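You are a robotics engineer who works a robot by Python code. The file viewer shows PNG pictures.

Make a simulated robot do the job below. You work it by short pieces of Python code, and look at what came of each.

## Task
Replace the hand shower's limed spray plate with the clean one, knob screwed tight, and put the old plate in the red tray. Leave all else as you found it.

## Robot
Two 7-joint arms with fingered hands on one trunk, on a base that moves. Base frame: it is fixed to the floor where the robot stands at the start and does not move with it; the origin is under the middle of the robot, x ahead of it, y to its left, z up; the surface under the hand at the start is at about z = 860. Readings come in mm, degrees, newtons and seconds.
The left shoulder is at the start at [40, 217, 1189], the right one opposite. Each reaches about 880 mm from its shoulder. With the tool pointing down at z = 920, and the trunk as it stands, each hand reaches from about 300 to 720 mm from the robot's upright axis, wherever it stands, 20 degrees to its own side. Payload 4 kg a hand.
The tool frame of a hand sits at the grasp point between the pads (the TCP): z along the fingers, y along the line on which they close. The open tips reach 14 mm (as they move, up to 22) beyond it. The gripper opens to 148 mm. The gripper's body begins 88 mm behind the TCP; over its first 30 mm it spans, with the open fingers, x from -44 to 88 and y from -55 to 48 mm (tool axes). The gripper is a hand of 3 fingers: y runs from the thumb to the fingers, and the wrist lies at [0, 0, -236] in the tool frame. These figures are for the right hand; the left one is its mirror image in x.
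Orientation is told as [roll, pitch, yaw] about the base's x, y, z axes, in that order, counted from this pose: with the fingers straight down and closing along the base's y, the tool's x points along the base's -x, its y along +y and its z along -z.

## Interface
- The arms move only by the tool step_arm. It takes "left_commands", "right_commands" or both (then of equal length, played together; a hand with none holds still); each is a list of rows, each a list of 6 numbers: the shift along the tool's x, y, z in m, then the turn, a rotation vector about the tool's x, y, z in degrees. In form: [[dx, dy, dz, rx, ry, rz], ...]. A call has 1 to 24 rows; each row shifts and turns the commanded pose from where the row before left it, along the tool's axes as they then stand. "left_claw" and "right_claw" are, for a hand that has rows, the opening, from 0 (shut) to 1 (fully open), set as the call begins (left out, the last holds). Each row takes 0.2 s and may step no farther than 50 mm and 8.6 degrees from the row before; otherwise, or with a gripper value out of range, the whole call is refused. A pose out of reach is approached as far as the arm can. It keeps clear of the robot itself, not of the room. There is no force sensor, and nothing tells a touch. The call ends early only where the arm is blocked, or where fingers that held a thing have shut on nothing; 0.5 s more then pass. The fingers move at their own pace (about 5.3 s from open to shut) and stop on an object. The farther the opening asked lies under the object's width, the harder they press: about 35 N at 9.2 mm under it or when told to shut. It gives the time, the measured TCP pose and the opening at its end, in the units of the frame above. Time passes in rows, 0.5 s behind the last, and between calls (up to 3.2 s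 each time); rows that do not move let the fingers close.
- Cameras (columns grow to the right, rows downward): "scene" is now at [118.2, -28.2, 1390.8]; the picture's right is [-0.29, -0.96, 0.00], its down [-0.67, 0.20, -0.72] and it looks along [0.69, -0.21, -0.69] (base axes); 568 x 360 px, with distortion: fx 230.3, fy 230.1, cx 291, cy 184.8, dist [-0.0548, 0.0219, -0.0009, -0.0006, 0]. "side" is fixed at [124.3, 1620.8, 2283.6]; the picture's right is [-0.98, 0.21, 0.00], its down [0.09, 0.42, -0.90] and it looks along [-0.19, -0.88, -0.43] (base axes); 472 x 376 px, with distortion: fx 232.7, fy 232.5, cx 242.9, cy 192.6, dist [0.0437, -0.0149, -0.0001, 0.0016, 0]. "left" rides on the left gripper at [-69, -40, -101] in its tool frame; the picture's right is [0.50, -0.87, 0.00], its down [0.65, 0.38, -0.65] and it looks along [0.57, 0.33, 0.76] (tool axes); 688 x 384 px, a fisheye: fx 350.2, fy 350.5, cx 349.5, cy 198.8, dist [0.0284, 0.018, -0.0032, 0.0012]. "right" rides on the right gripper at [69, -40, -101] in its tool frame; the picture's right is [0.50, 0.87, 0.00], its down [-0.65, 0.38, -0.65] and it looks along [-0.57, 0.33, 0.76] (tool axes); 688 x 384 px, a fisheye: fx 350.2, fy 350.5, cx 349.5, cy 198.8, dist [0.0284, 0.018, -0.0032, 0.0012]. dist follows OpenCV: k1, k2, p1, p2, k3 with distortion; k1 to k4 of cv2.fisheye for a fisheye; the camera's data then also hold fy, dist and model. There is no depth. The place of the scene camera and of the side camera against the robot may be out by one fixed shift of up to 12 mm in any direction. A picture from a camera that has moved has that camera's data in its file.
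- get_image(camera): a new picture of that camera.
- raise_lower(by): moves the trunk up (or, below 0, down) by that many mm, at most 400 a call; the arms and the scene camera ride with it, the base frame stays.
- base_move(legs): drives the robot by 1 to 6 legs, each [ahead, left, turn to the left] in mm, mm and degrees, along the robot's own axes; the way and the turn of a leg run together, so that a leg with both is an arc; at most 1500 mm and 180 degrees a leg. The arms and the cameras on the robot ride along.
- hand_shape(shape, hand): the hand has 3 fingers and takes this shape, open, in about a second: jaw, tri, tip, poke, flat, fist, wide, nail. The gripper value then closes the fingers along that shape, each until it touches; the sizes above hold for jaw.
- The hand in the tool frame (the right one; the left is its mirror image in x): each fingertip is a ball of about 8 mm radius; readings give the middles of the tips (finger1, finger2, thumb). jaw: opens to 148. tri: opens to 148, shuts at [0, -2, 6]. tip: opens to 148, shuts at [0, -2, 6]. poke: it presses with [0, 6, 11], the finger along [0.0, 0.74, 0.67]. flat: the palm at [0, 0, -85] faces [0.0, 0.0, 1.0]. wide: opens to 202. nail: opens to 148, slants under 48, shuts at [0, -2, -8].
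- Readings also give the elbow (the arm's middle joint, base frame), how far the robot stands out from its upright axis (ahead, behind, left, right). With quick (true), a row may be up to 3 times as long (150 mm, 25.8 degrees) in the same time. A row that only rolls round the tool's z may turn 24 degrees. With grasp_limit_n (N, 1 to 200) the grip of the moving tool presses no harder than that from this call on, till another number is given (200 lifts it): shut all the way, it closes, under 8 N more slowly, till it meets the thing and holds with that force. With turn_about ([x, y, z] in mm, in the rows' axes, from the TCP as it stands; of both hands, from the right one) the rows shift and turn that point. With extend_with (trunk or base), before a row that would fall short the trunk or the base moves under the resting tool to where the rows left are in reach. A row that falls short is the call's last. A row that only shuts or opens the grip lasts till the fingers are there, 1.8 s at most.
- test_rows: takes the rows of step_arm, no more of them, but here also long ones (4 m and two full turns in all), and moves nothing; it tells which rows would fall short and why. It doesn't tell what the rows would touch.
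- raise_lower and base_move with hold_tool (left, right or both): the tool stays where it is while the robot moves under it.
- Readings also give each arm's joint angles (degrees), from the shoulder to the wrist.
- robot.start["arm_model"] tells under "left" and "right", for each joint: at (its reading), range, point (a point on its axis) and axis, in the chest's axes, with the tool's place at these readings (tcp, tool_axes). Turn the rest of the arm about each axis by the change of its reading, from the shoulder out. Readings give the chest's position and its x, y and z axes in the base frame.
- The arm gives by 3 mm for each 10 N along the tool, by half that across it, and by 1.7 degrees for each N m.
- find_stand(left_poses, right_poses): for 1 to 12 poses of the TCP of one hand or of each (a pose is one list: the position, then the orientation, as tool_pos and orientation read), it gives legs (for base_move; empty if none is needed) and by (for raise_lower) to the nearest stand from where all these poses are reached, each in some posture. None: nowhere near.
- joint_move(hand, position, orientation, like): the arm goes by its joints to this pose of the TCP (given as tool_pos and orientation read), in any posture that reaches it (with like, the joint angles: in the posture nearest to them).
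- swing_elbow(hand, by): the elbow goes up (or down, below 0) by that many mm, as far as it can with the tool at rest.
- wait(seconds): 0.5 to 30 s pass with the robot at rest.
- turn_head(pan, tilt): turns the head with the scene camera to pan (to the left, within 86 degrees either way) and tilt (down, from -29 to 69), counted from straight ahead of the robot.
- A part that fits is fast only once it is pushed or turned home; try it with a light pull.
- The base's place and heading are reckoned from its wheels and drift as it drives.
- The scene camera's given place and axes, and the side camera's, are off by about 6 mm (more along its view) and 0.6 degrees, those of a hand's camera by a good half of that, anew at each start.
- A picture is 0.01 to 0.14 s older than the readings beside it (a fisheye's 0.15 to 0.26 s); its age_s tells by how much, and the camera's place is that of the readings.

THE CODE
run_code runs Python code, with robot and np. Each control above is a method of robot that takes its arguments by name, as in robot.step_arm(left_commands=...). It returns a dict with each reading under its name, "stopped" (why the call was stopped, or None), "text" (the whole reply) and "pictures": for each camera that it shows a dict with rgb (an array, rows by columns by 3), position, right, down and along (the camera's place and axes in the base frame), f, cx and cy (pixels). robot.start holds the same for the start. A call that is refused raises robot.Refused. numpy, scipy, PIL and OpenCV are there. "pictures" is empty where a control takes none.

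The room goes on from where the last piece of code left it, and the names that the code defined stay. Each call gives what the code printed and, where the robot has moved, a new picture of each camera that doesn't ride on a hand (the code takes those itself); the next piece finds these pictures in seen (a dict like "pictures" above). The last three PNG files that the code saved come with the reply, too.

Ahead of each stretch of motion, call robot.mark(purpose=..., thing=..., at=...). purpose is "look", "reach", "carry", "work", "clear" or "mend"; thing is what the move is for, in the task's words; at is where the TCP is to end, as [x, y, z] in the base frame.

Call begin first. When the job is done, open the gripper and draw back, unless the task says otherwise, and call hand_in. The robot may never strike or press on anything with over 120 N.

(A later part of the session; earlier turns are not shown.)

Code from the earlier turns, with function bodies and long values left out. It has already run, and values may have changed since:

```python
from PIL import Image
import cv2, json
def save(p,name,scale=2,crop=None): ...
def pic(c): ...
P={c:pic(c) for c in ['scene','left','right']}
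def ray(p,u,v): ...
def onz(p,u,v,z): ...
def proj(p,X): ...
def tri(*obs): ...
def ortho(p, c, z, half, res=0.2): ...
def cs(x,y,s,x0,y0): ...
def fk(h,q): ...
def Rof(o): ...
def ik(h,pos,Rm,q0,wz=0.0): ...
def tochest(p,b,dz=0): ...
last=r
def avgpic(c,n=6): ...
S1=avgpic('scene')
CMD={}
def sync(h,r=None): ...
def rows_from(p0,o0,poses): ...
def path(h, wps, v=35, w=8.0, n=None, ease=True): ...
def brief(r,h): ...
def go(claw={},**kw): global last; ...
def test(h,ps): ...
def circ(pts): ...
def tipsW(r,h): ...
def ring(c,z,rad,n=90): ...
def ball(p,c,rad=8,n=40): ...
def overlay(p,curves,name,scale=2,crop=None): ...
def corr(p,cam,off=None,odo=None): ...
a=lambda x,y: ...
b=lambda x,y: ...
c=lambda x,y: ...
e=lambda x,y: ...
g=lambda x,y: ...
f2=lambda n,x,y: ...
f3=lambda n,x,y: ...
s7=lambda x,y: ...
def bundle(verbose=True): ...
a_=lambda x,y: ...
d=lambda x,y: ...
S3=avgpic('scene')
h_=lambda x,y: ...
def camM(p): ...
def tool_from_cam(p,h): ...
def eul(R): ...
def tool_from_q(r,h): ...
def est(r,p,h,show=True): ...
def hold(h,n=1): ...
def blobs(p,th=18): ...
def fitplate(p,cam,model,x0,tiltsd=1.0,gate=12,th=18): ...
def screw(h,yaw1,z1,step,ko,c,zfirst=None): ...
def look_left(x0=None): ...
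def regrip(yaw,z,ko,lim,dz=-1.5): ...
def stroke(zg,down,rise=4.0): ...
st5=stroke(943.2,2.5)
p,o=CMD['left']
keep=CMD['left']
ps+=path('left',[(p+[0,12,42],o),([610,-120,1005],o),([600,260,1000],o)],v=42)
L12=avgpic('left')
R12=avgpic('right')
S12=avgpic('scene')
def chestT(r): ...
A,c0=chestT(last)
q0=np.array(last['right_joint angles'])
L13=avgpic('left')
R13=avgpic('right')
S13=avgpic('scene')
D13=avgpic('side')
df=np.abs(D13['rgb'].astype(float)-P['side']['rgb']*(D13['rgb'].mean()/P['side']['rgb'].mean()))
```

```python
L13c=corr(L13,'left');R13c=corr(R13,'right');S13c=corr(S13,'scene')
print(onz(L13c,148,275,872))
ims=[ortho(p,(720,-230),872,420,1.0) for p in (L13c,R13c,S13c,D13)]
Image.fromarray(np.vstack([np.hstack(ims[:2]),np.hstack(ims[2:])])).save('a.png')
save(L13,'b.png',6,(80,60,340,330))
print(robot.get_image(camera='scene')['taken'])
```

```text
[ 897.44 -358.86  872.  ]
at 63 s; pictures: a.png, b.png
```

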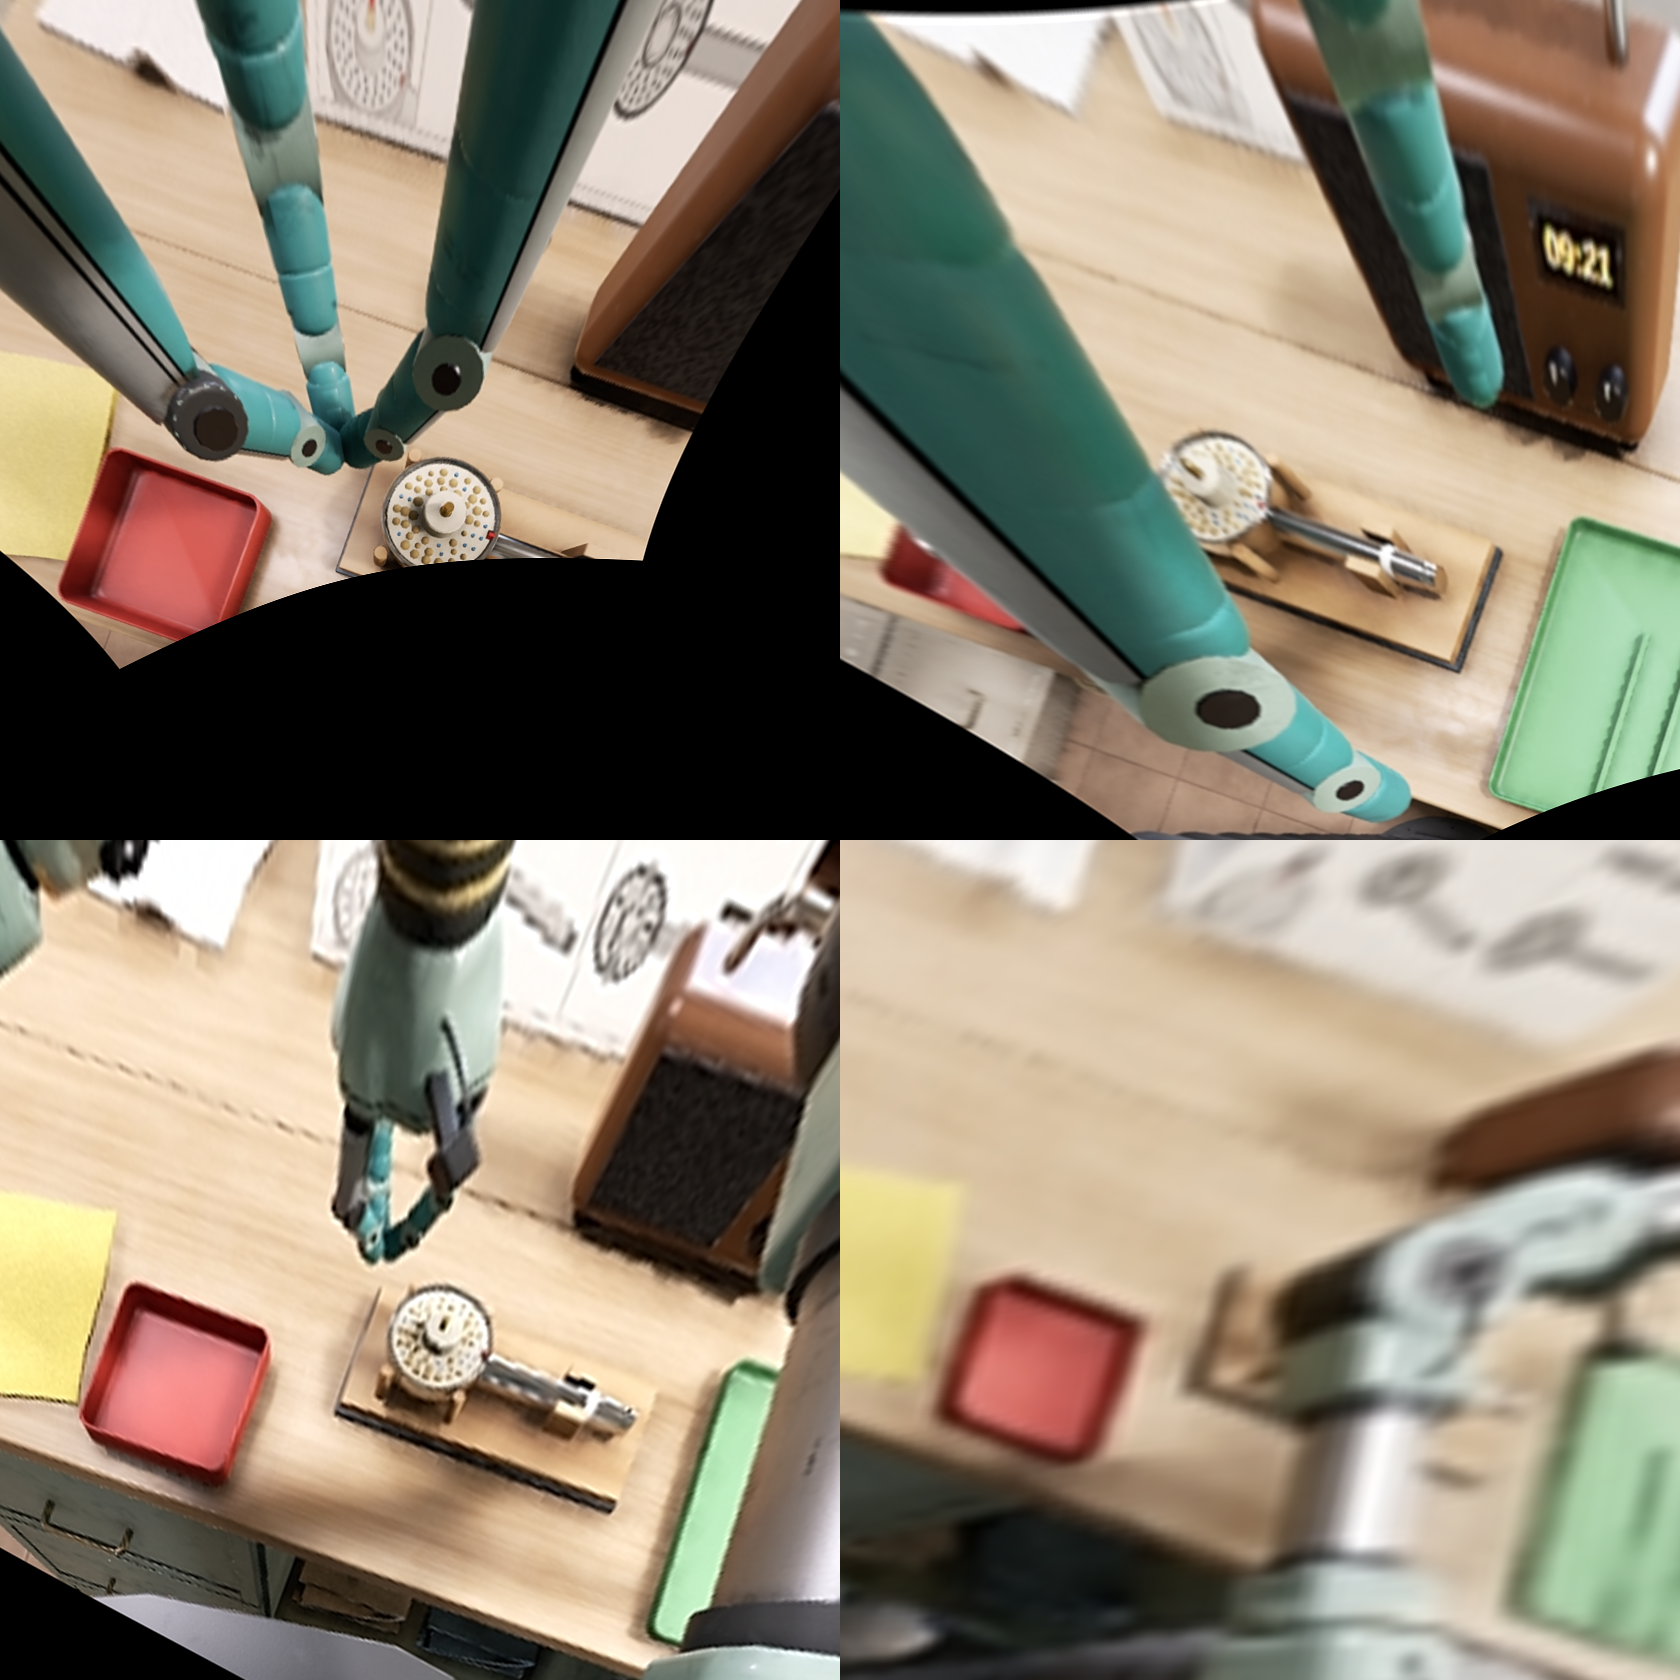

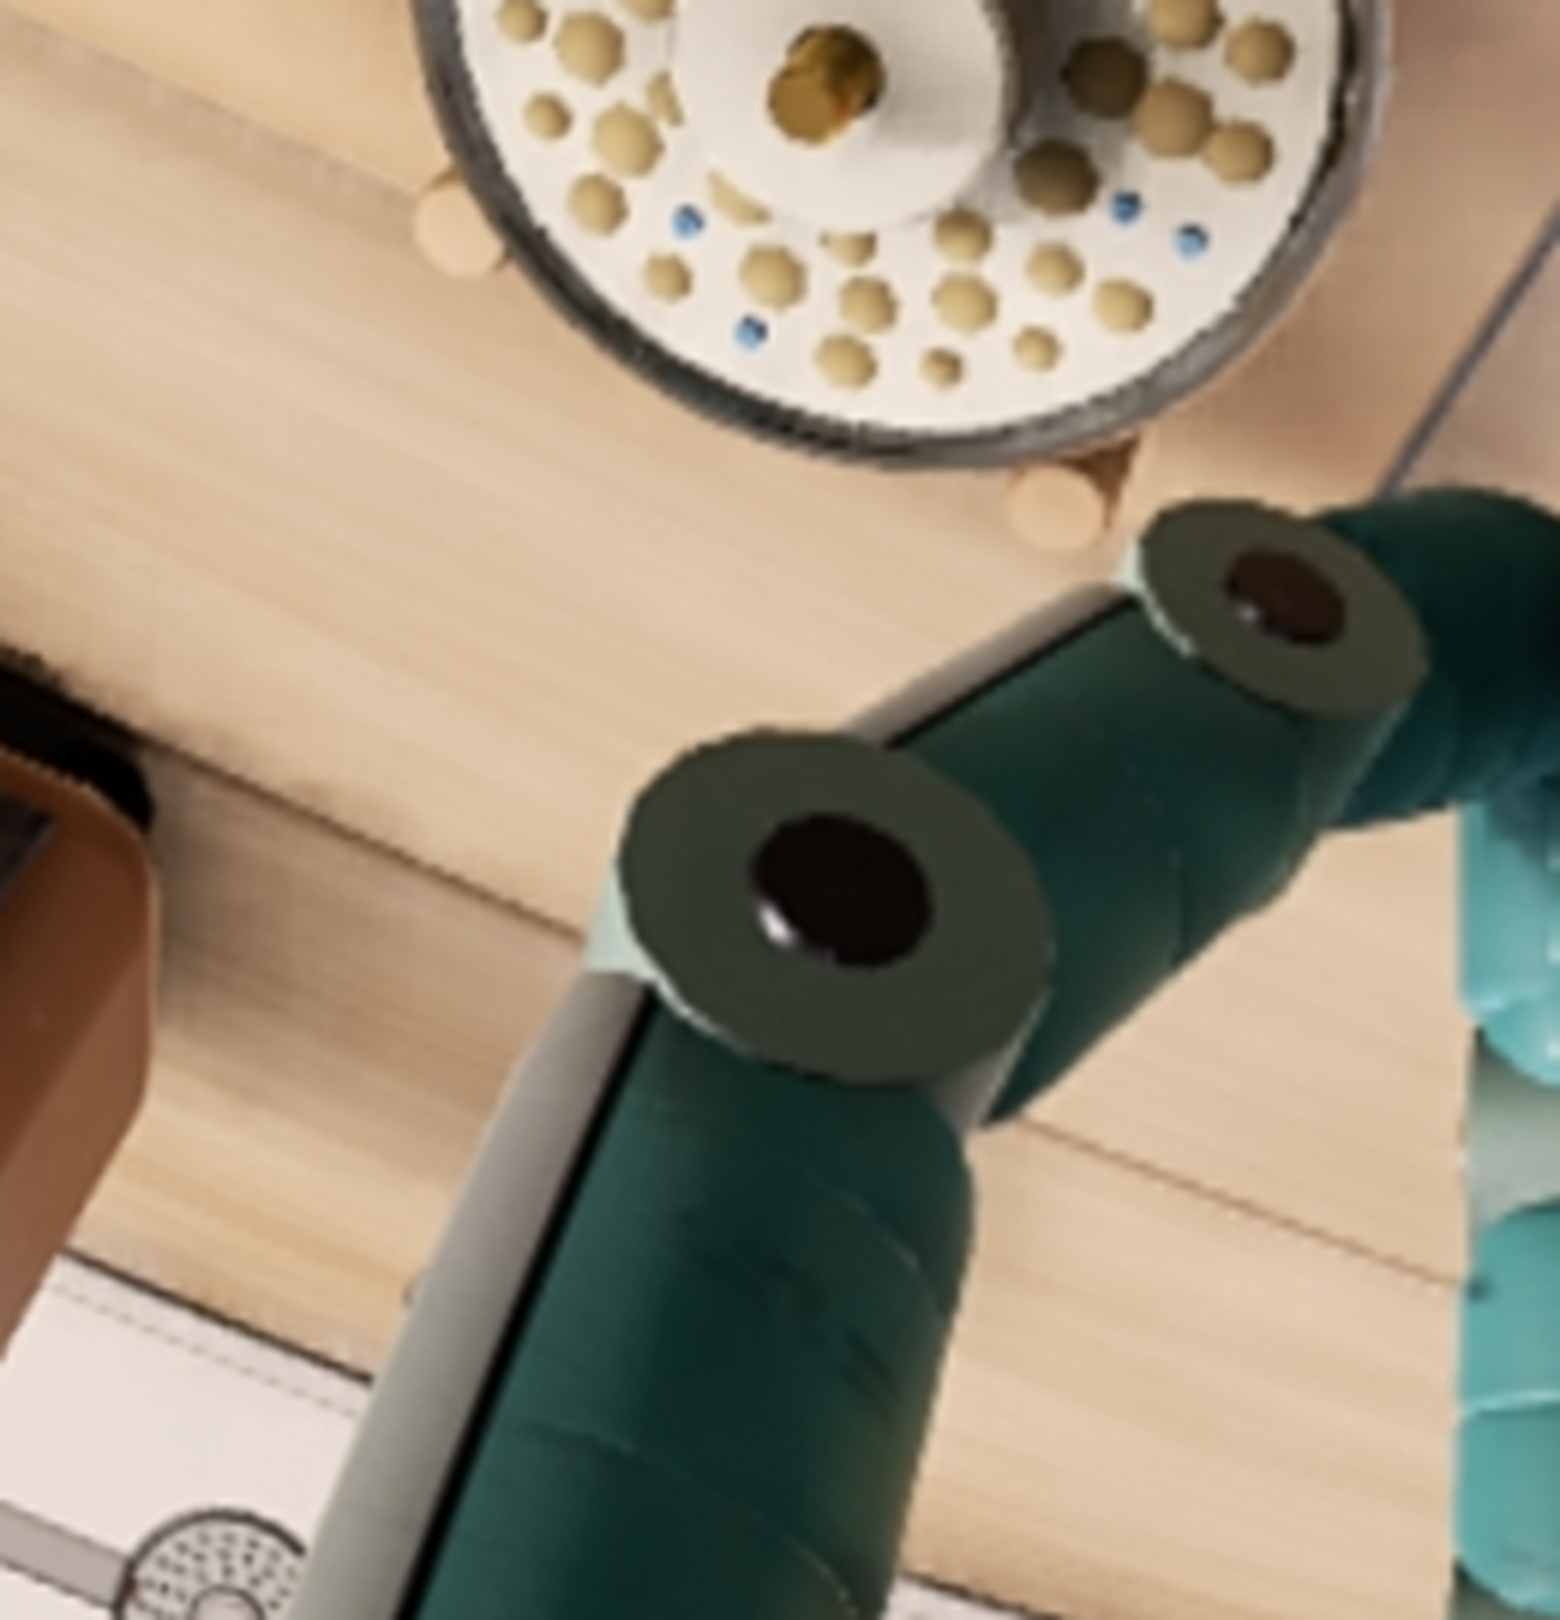

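```python
def aligndiff(a,b,g=5):
    A=cv2.cvtColor(a,cv2.COLOR_RGB2GRAY);B=cv2.cvtColor(b,cv2.COLOR_RGB2GRAY)
    fl=cv2.calcOpticalFlowFarneback(A,B,None,.5,2,41,3,7,1.5,0);fl=np.clip(fl,-1.5,1.5)
    yy,xx=np.mgrid[:A.shape[0],:A.shape[1]].astype(np.float32)
    bw=cv2.remap(b,xx+fl[...,0],yy+fl[...,1],cv2.INTER_CUBIC).astype(float)
    d=cv2.GaussianBlur(a.astype(float)-bw,(0,0),1.0);d-=cv2.medianBlur((np.clip(d+128,0,255)).astype(np.uint8),21).astype(float)-128
    return {'rgb':np.clip(np.abs(d)*g+0.2*a,0,255).astype(np.uint8)}
save(aligndiff(S13['rgb'],S3['rgb']),'a.png',3)
save(aligndiff(R13['rgb'],st5[3]['rgb']),'b.png',2)
g_=lambda p,gm=.5:{'rgb':(255*(p['rgb']/255.)**gm).astype(np.uint8)}
save(g_(D13),'c.png',9,(130,230,270,376))
```

```text
at 63 s; pictures: a.png, b.png, c.png
```

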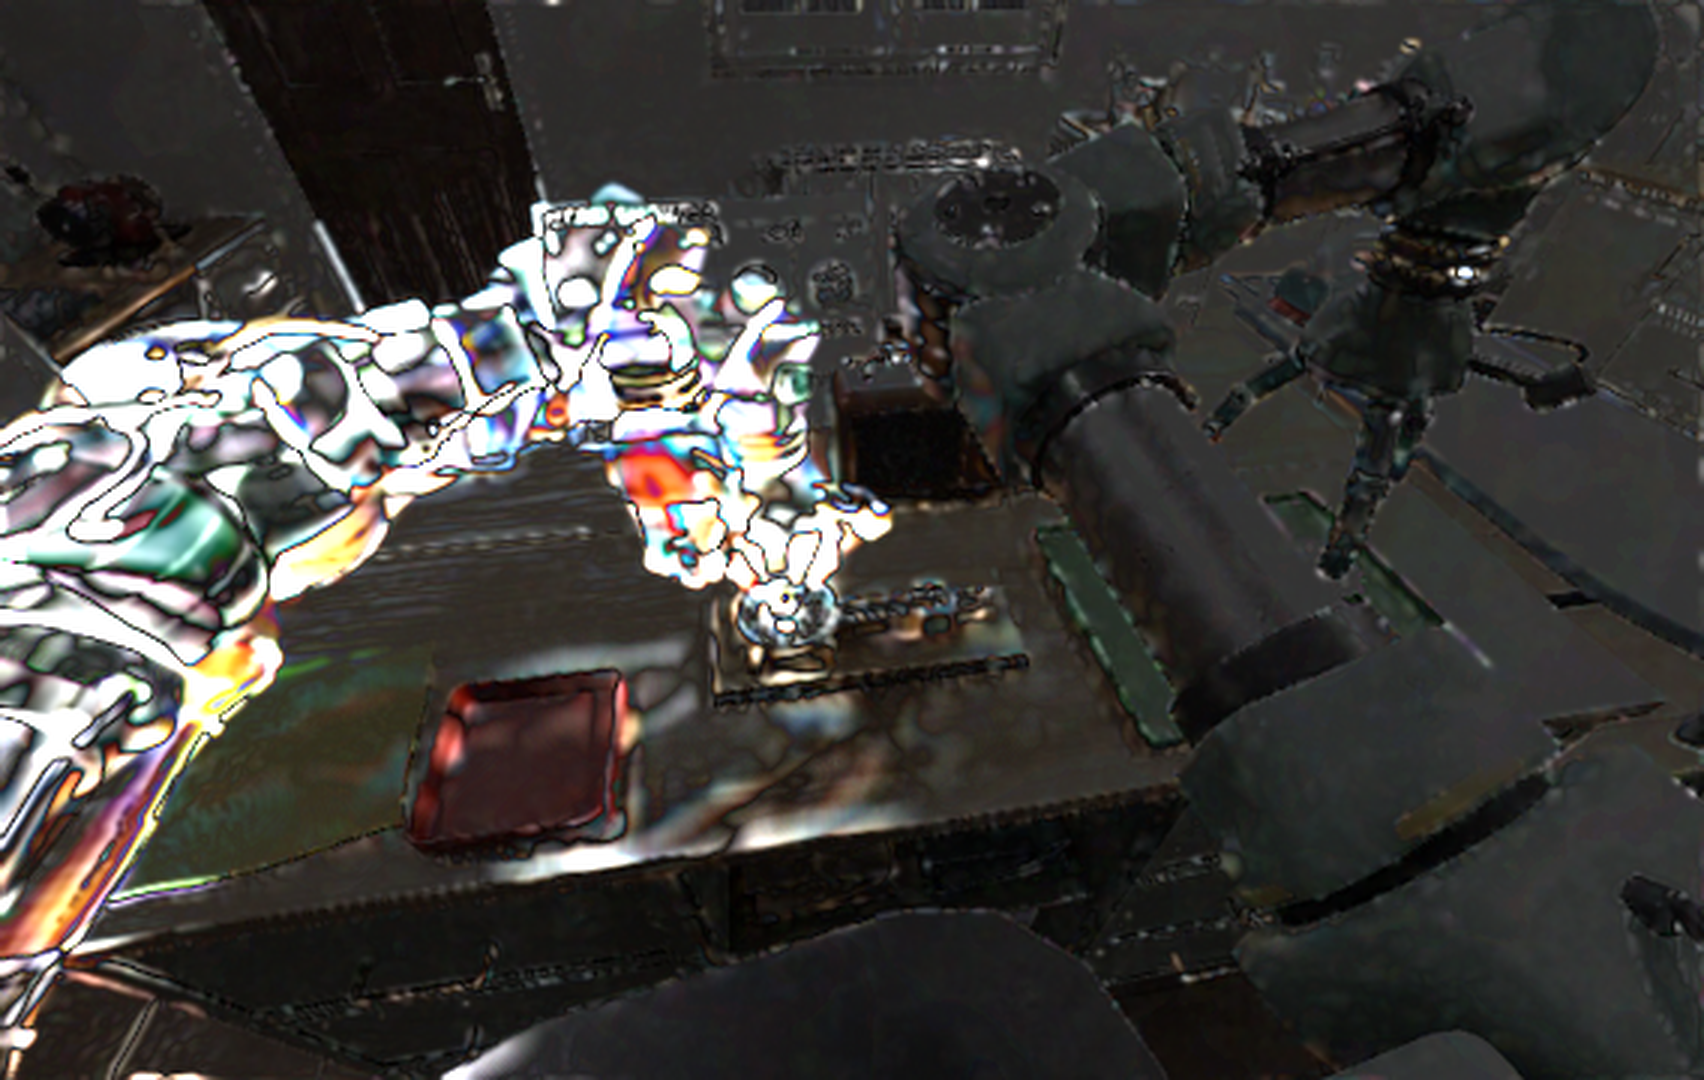

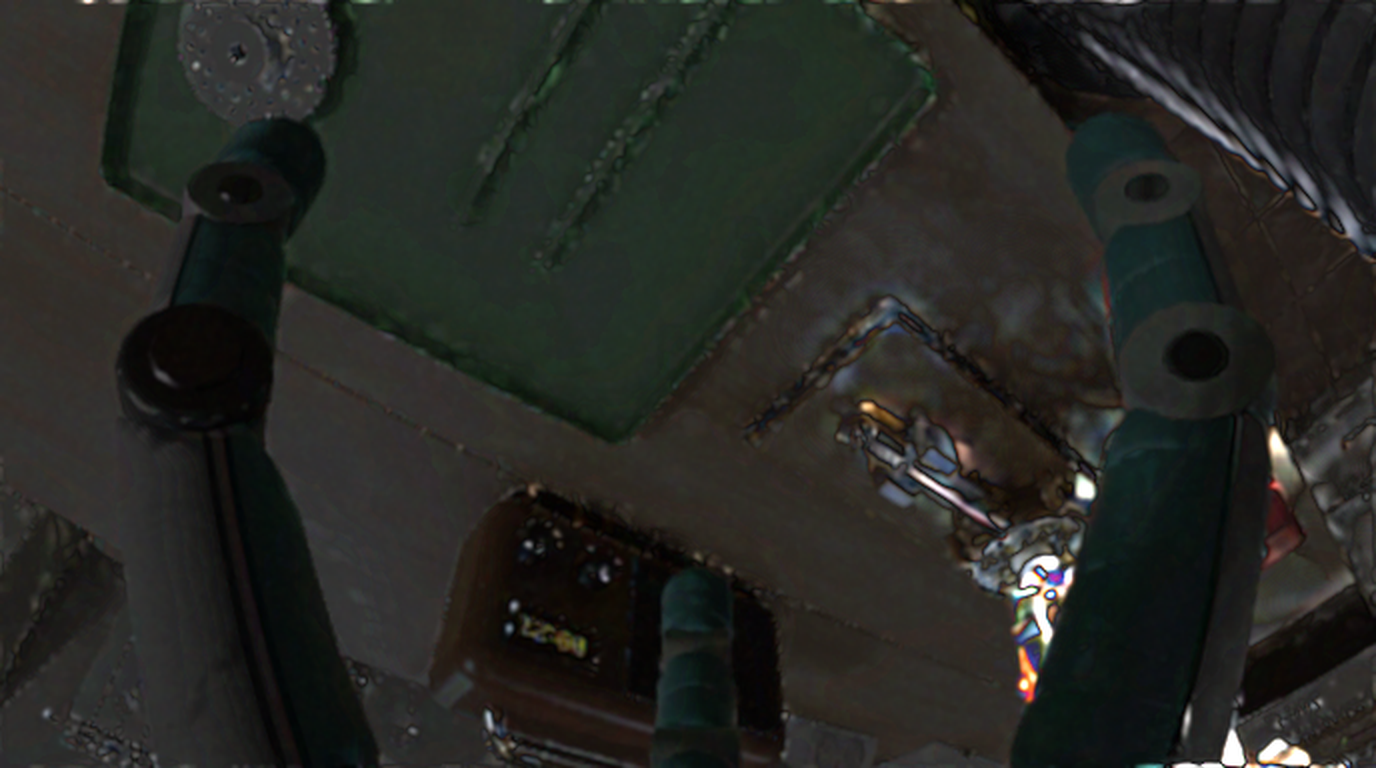

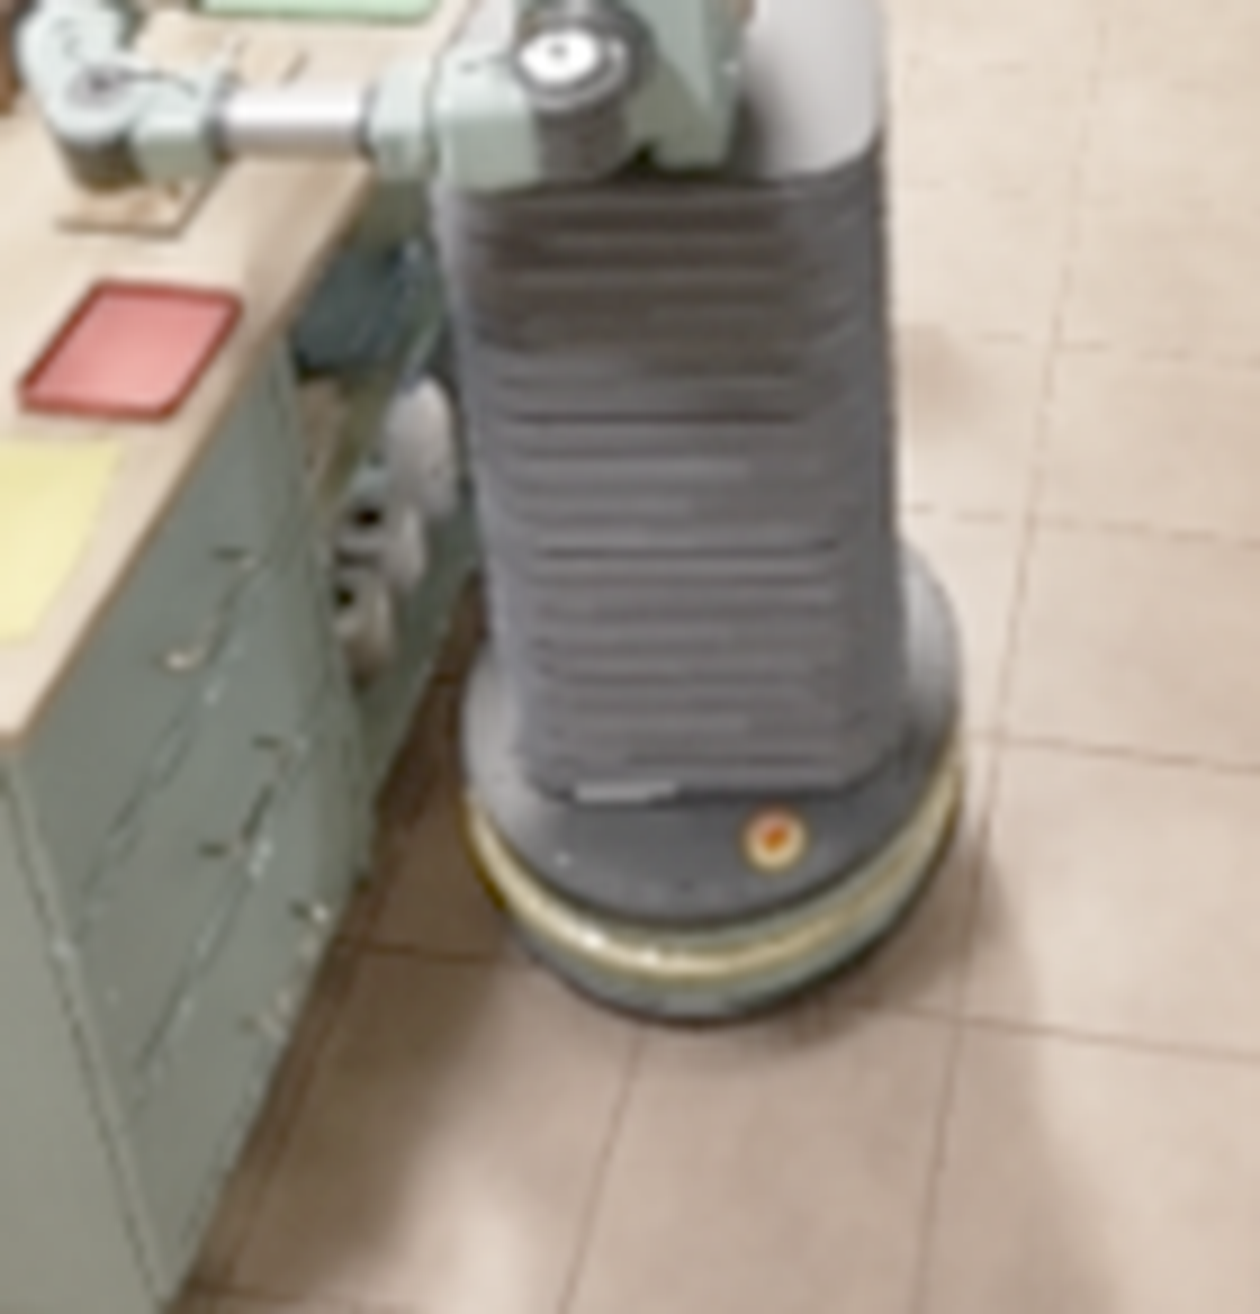

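```python
def cropim(p,crop,s,gm=1):
    im=Image.fromarray(g_(p,gm)['rgb']).crop(crop);return np.array(im.resize((im.width*s,im.height*s),Image.BICUBIC))
Image.fromarray(np.hstack([cropim(S13,(232,184,292,240),14),cropim(S1,(232,184,292,240),14)])).save('a.png')
Image.fromarray(np.hstack([cropim(S13,(200,145,260,200),14,.7),cropim(D13,(120,210,180,265),14,.7)])).save('b.png')
Image.fromarray(cropim(L13,(100,0,400,170),5,.8)).save('c.png')
```

```text
at 63 s; pictures: a.png, b.png, c.png
```

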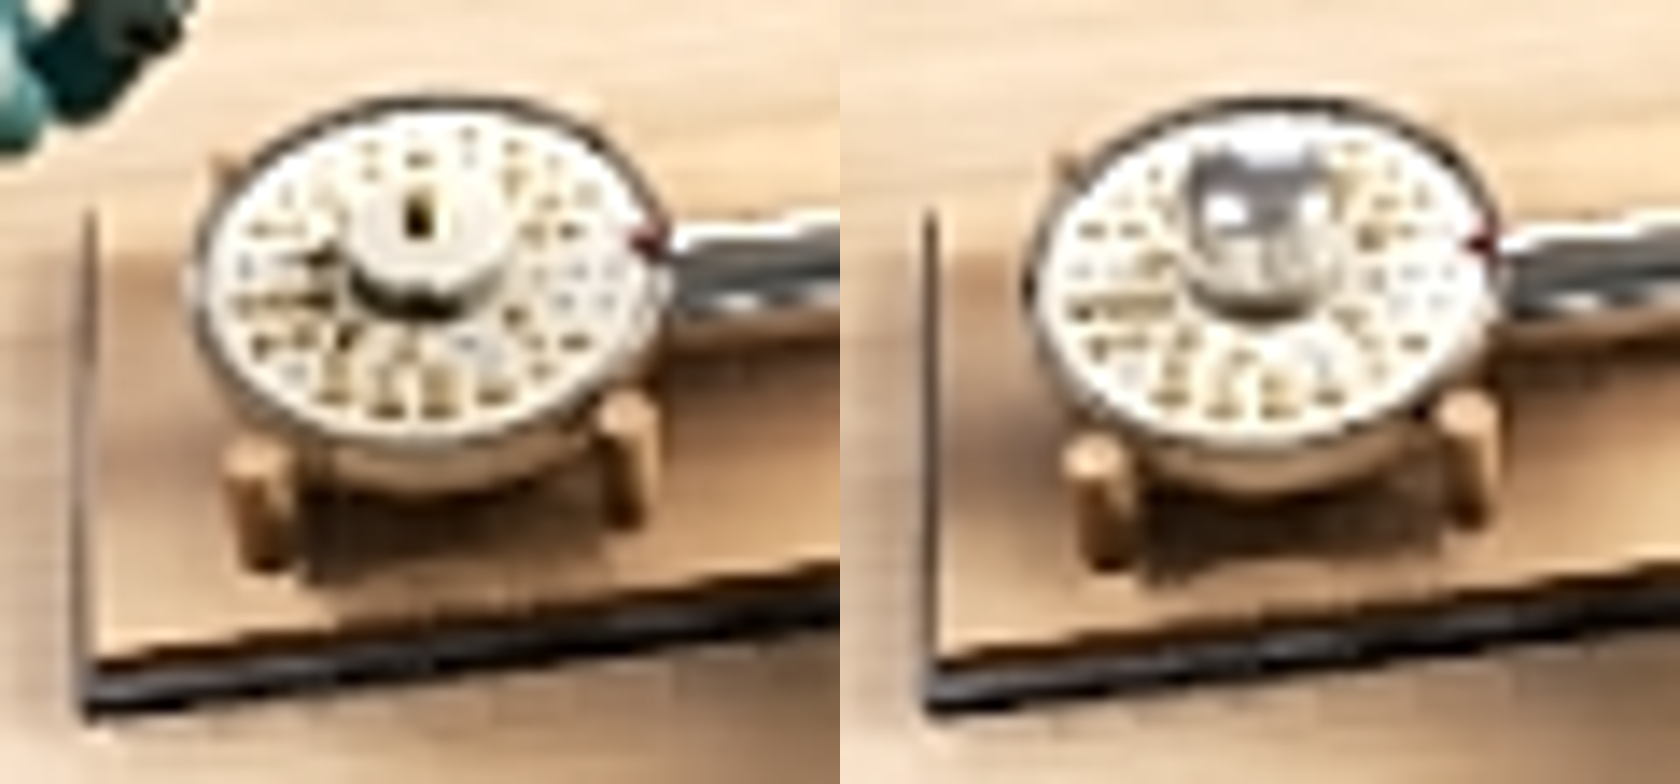

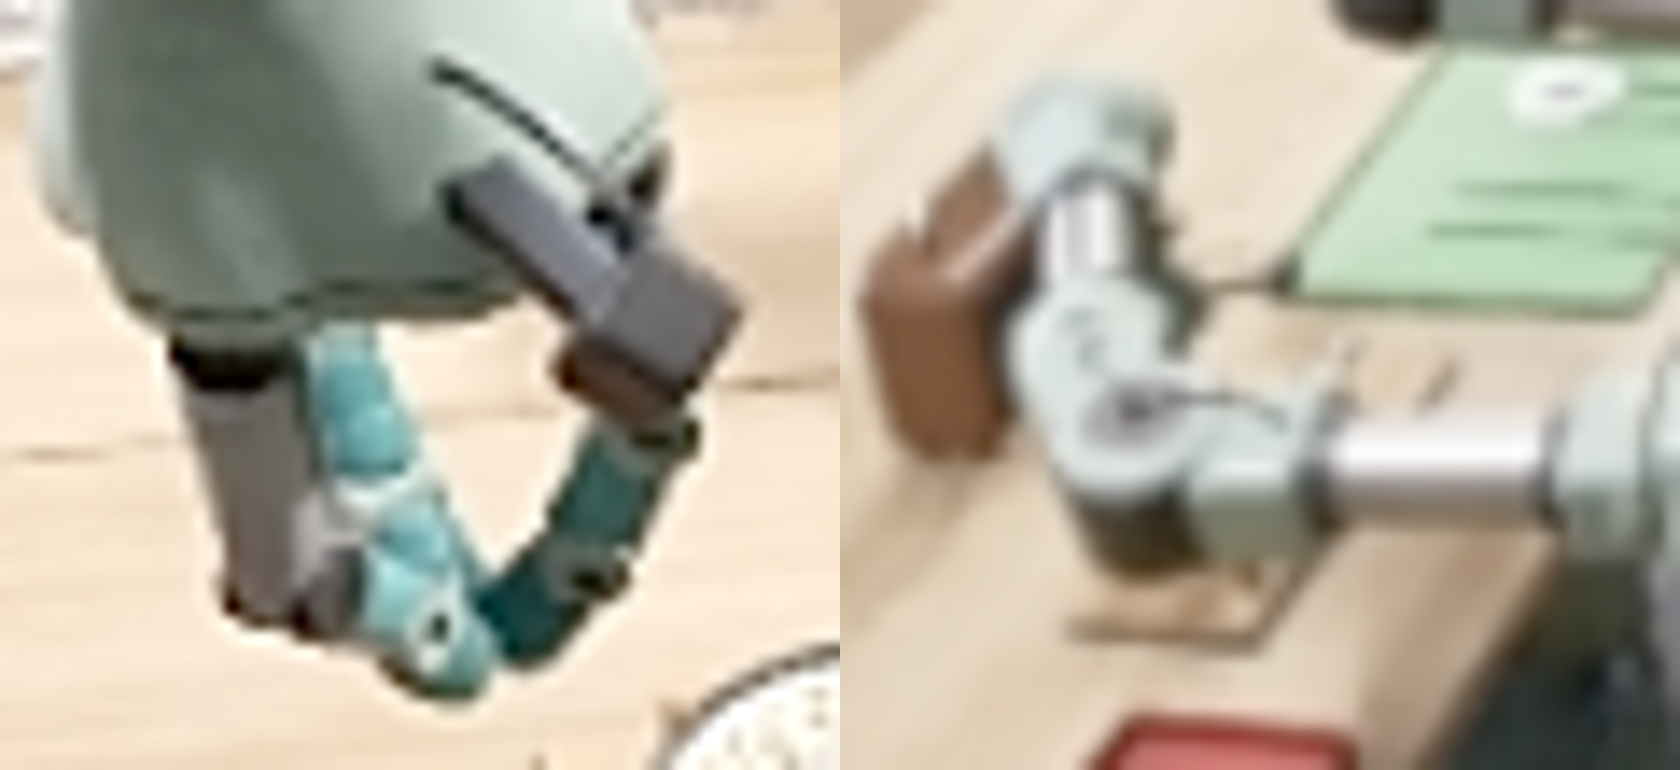

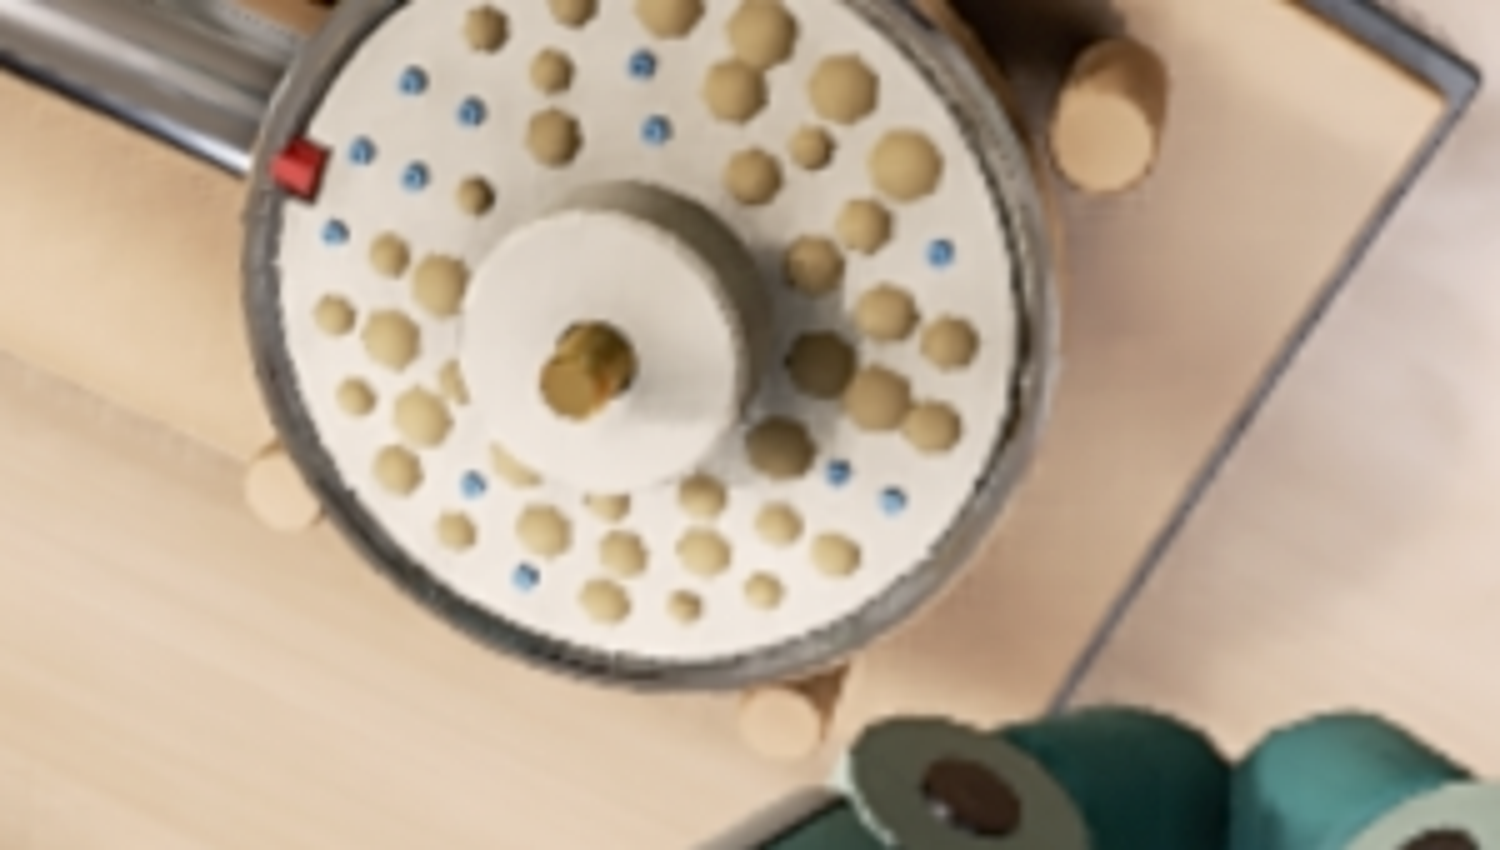

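```python
print(onz(D13,126.2,224,875))
Image.fromarray(np.hstack([cropim(D13,(100,200,160,255),14),cropim(P['side'],(100,200,160,255),14)])).save('a.png')
Image.fromarray(np.vstack([cropim(R13,(140,225,440,384),5,.7),cropim(st5[3],(140,225,440,384),5,.7)])).save('b.png')
Image.fromarray(np.vstack([cropim(S13,(260,110,380,180),12,.7),cropim(S1,(260,110,380,180),12,.7)])).save('c.png')
```

```text
[ 904.41 -749.17  875.  ]
at 63 s; pictures: a.png, b.png, c.png
```

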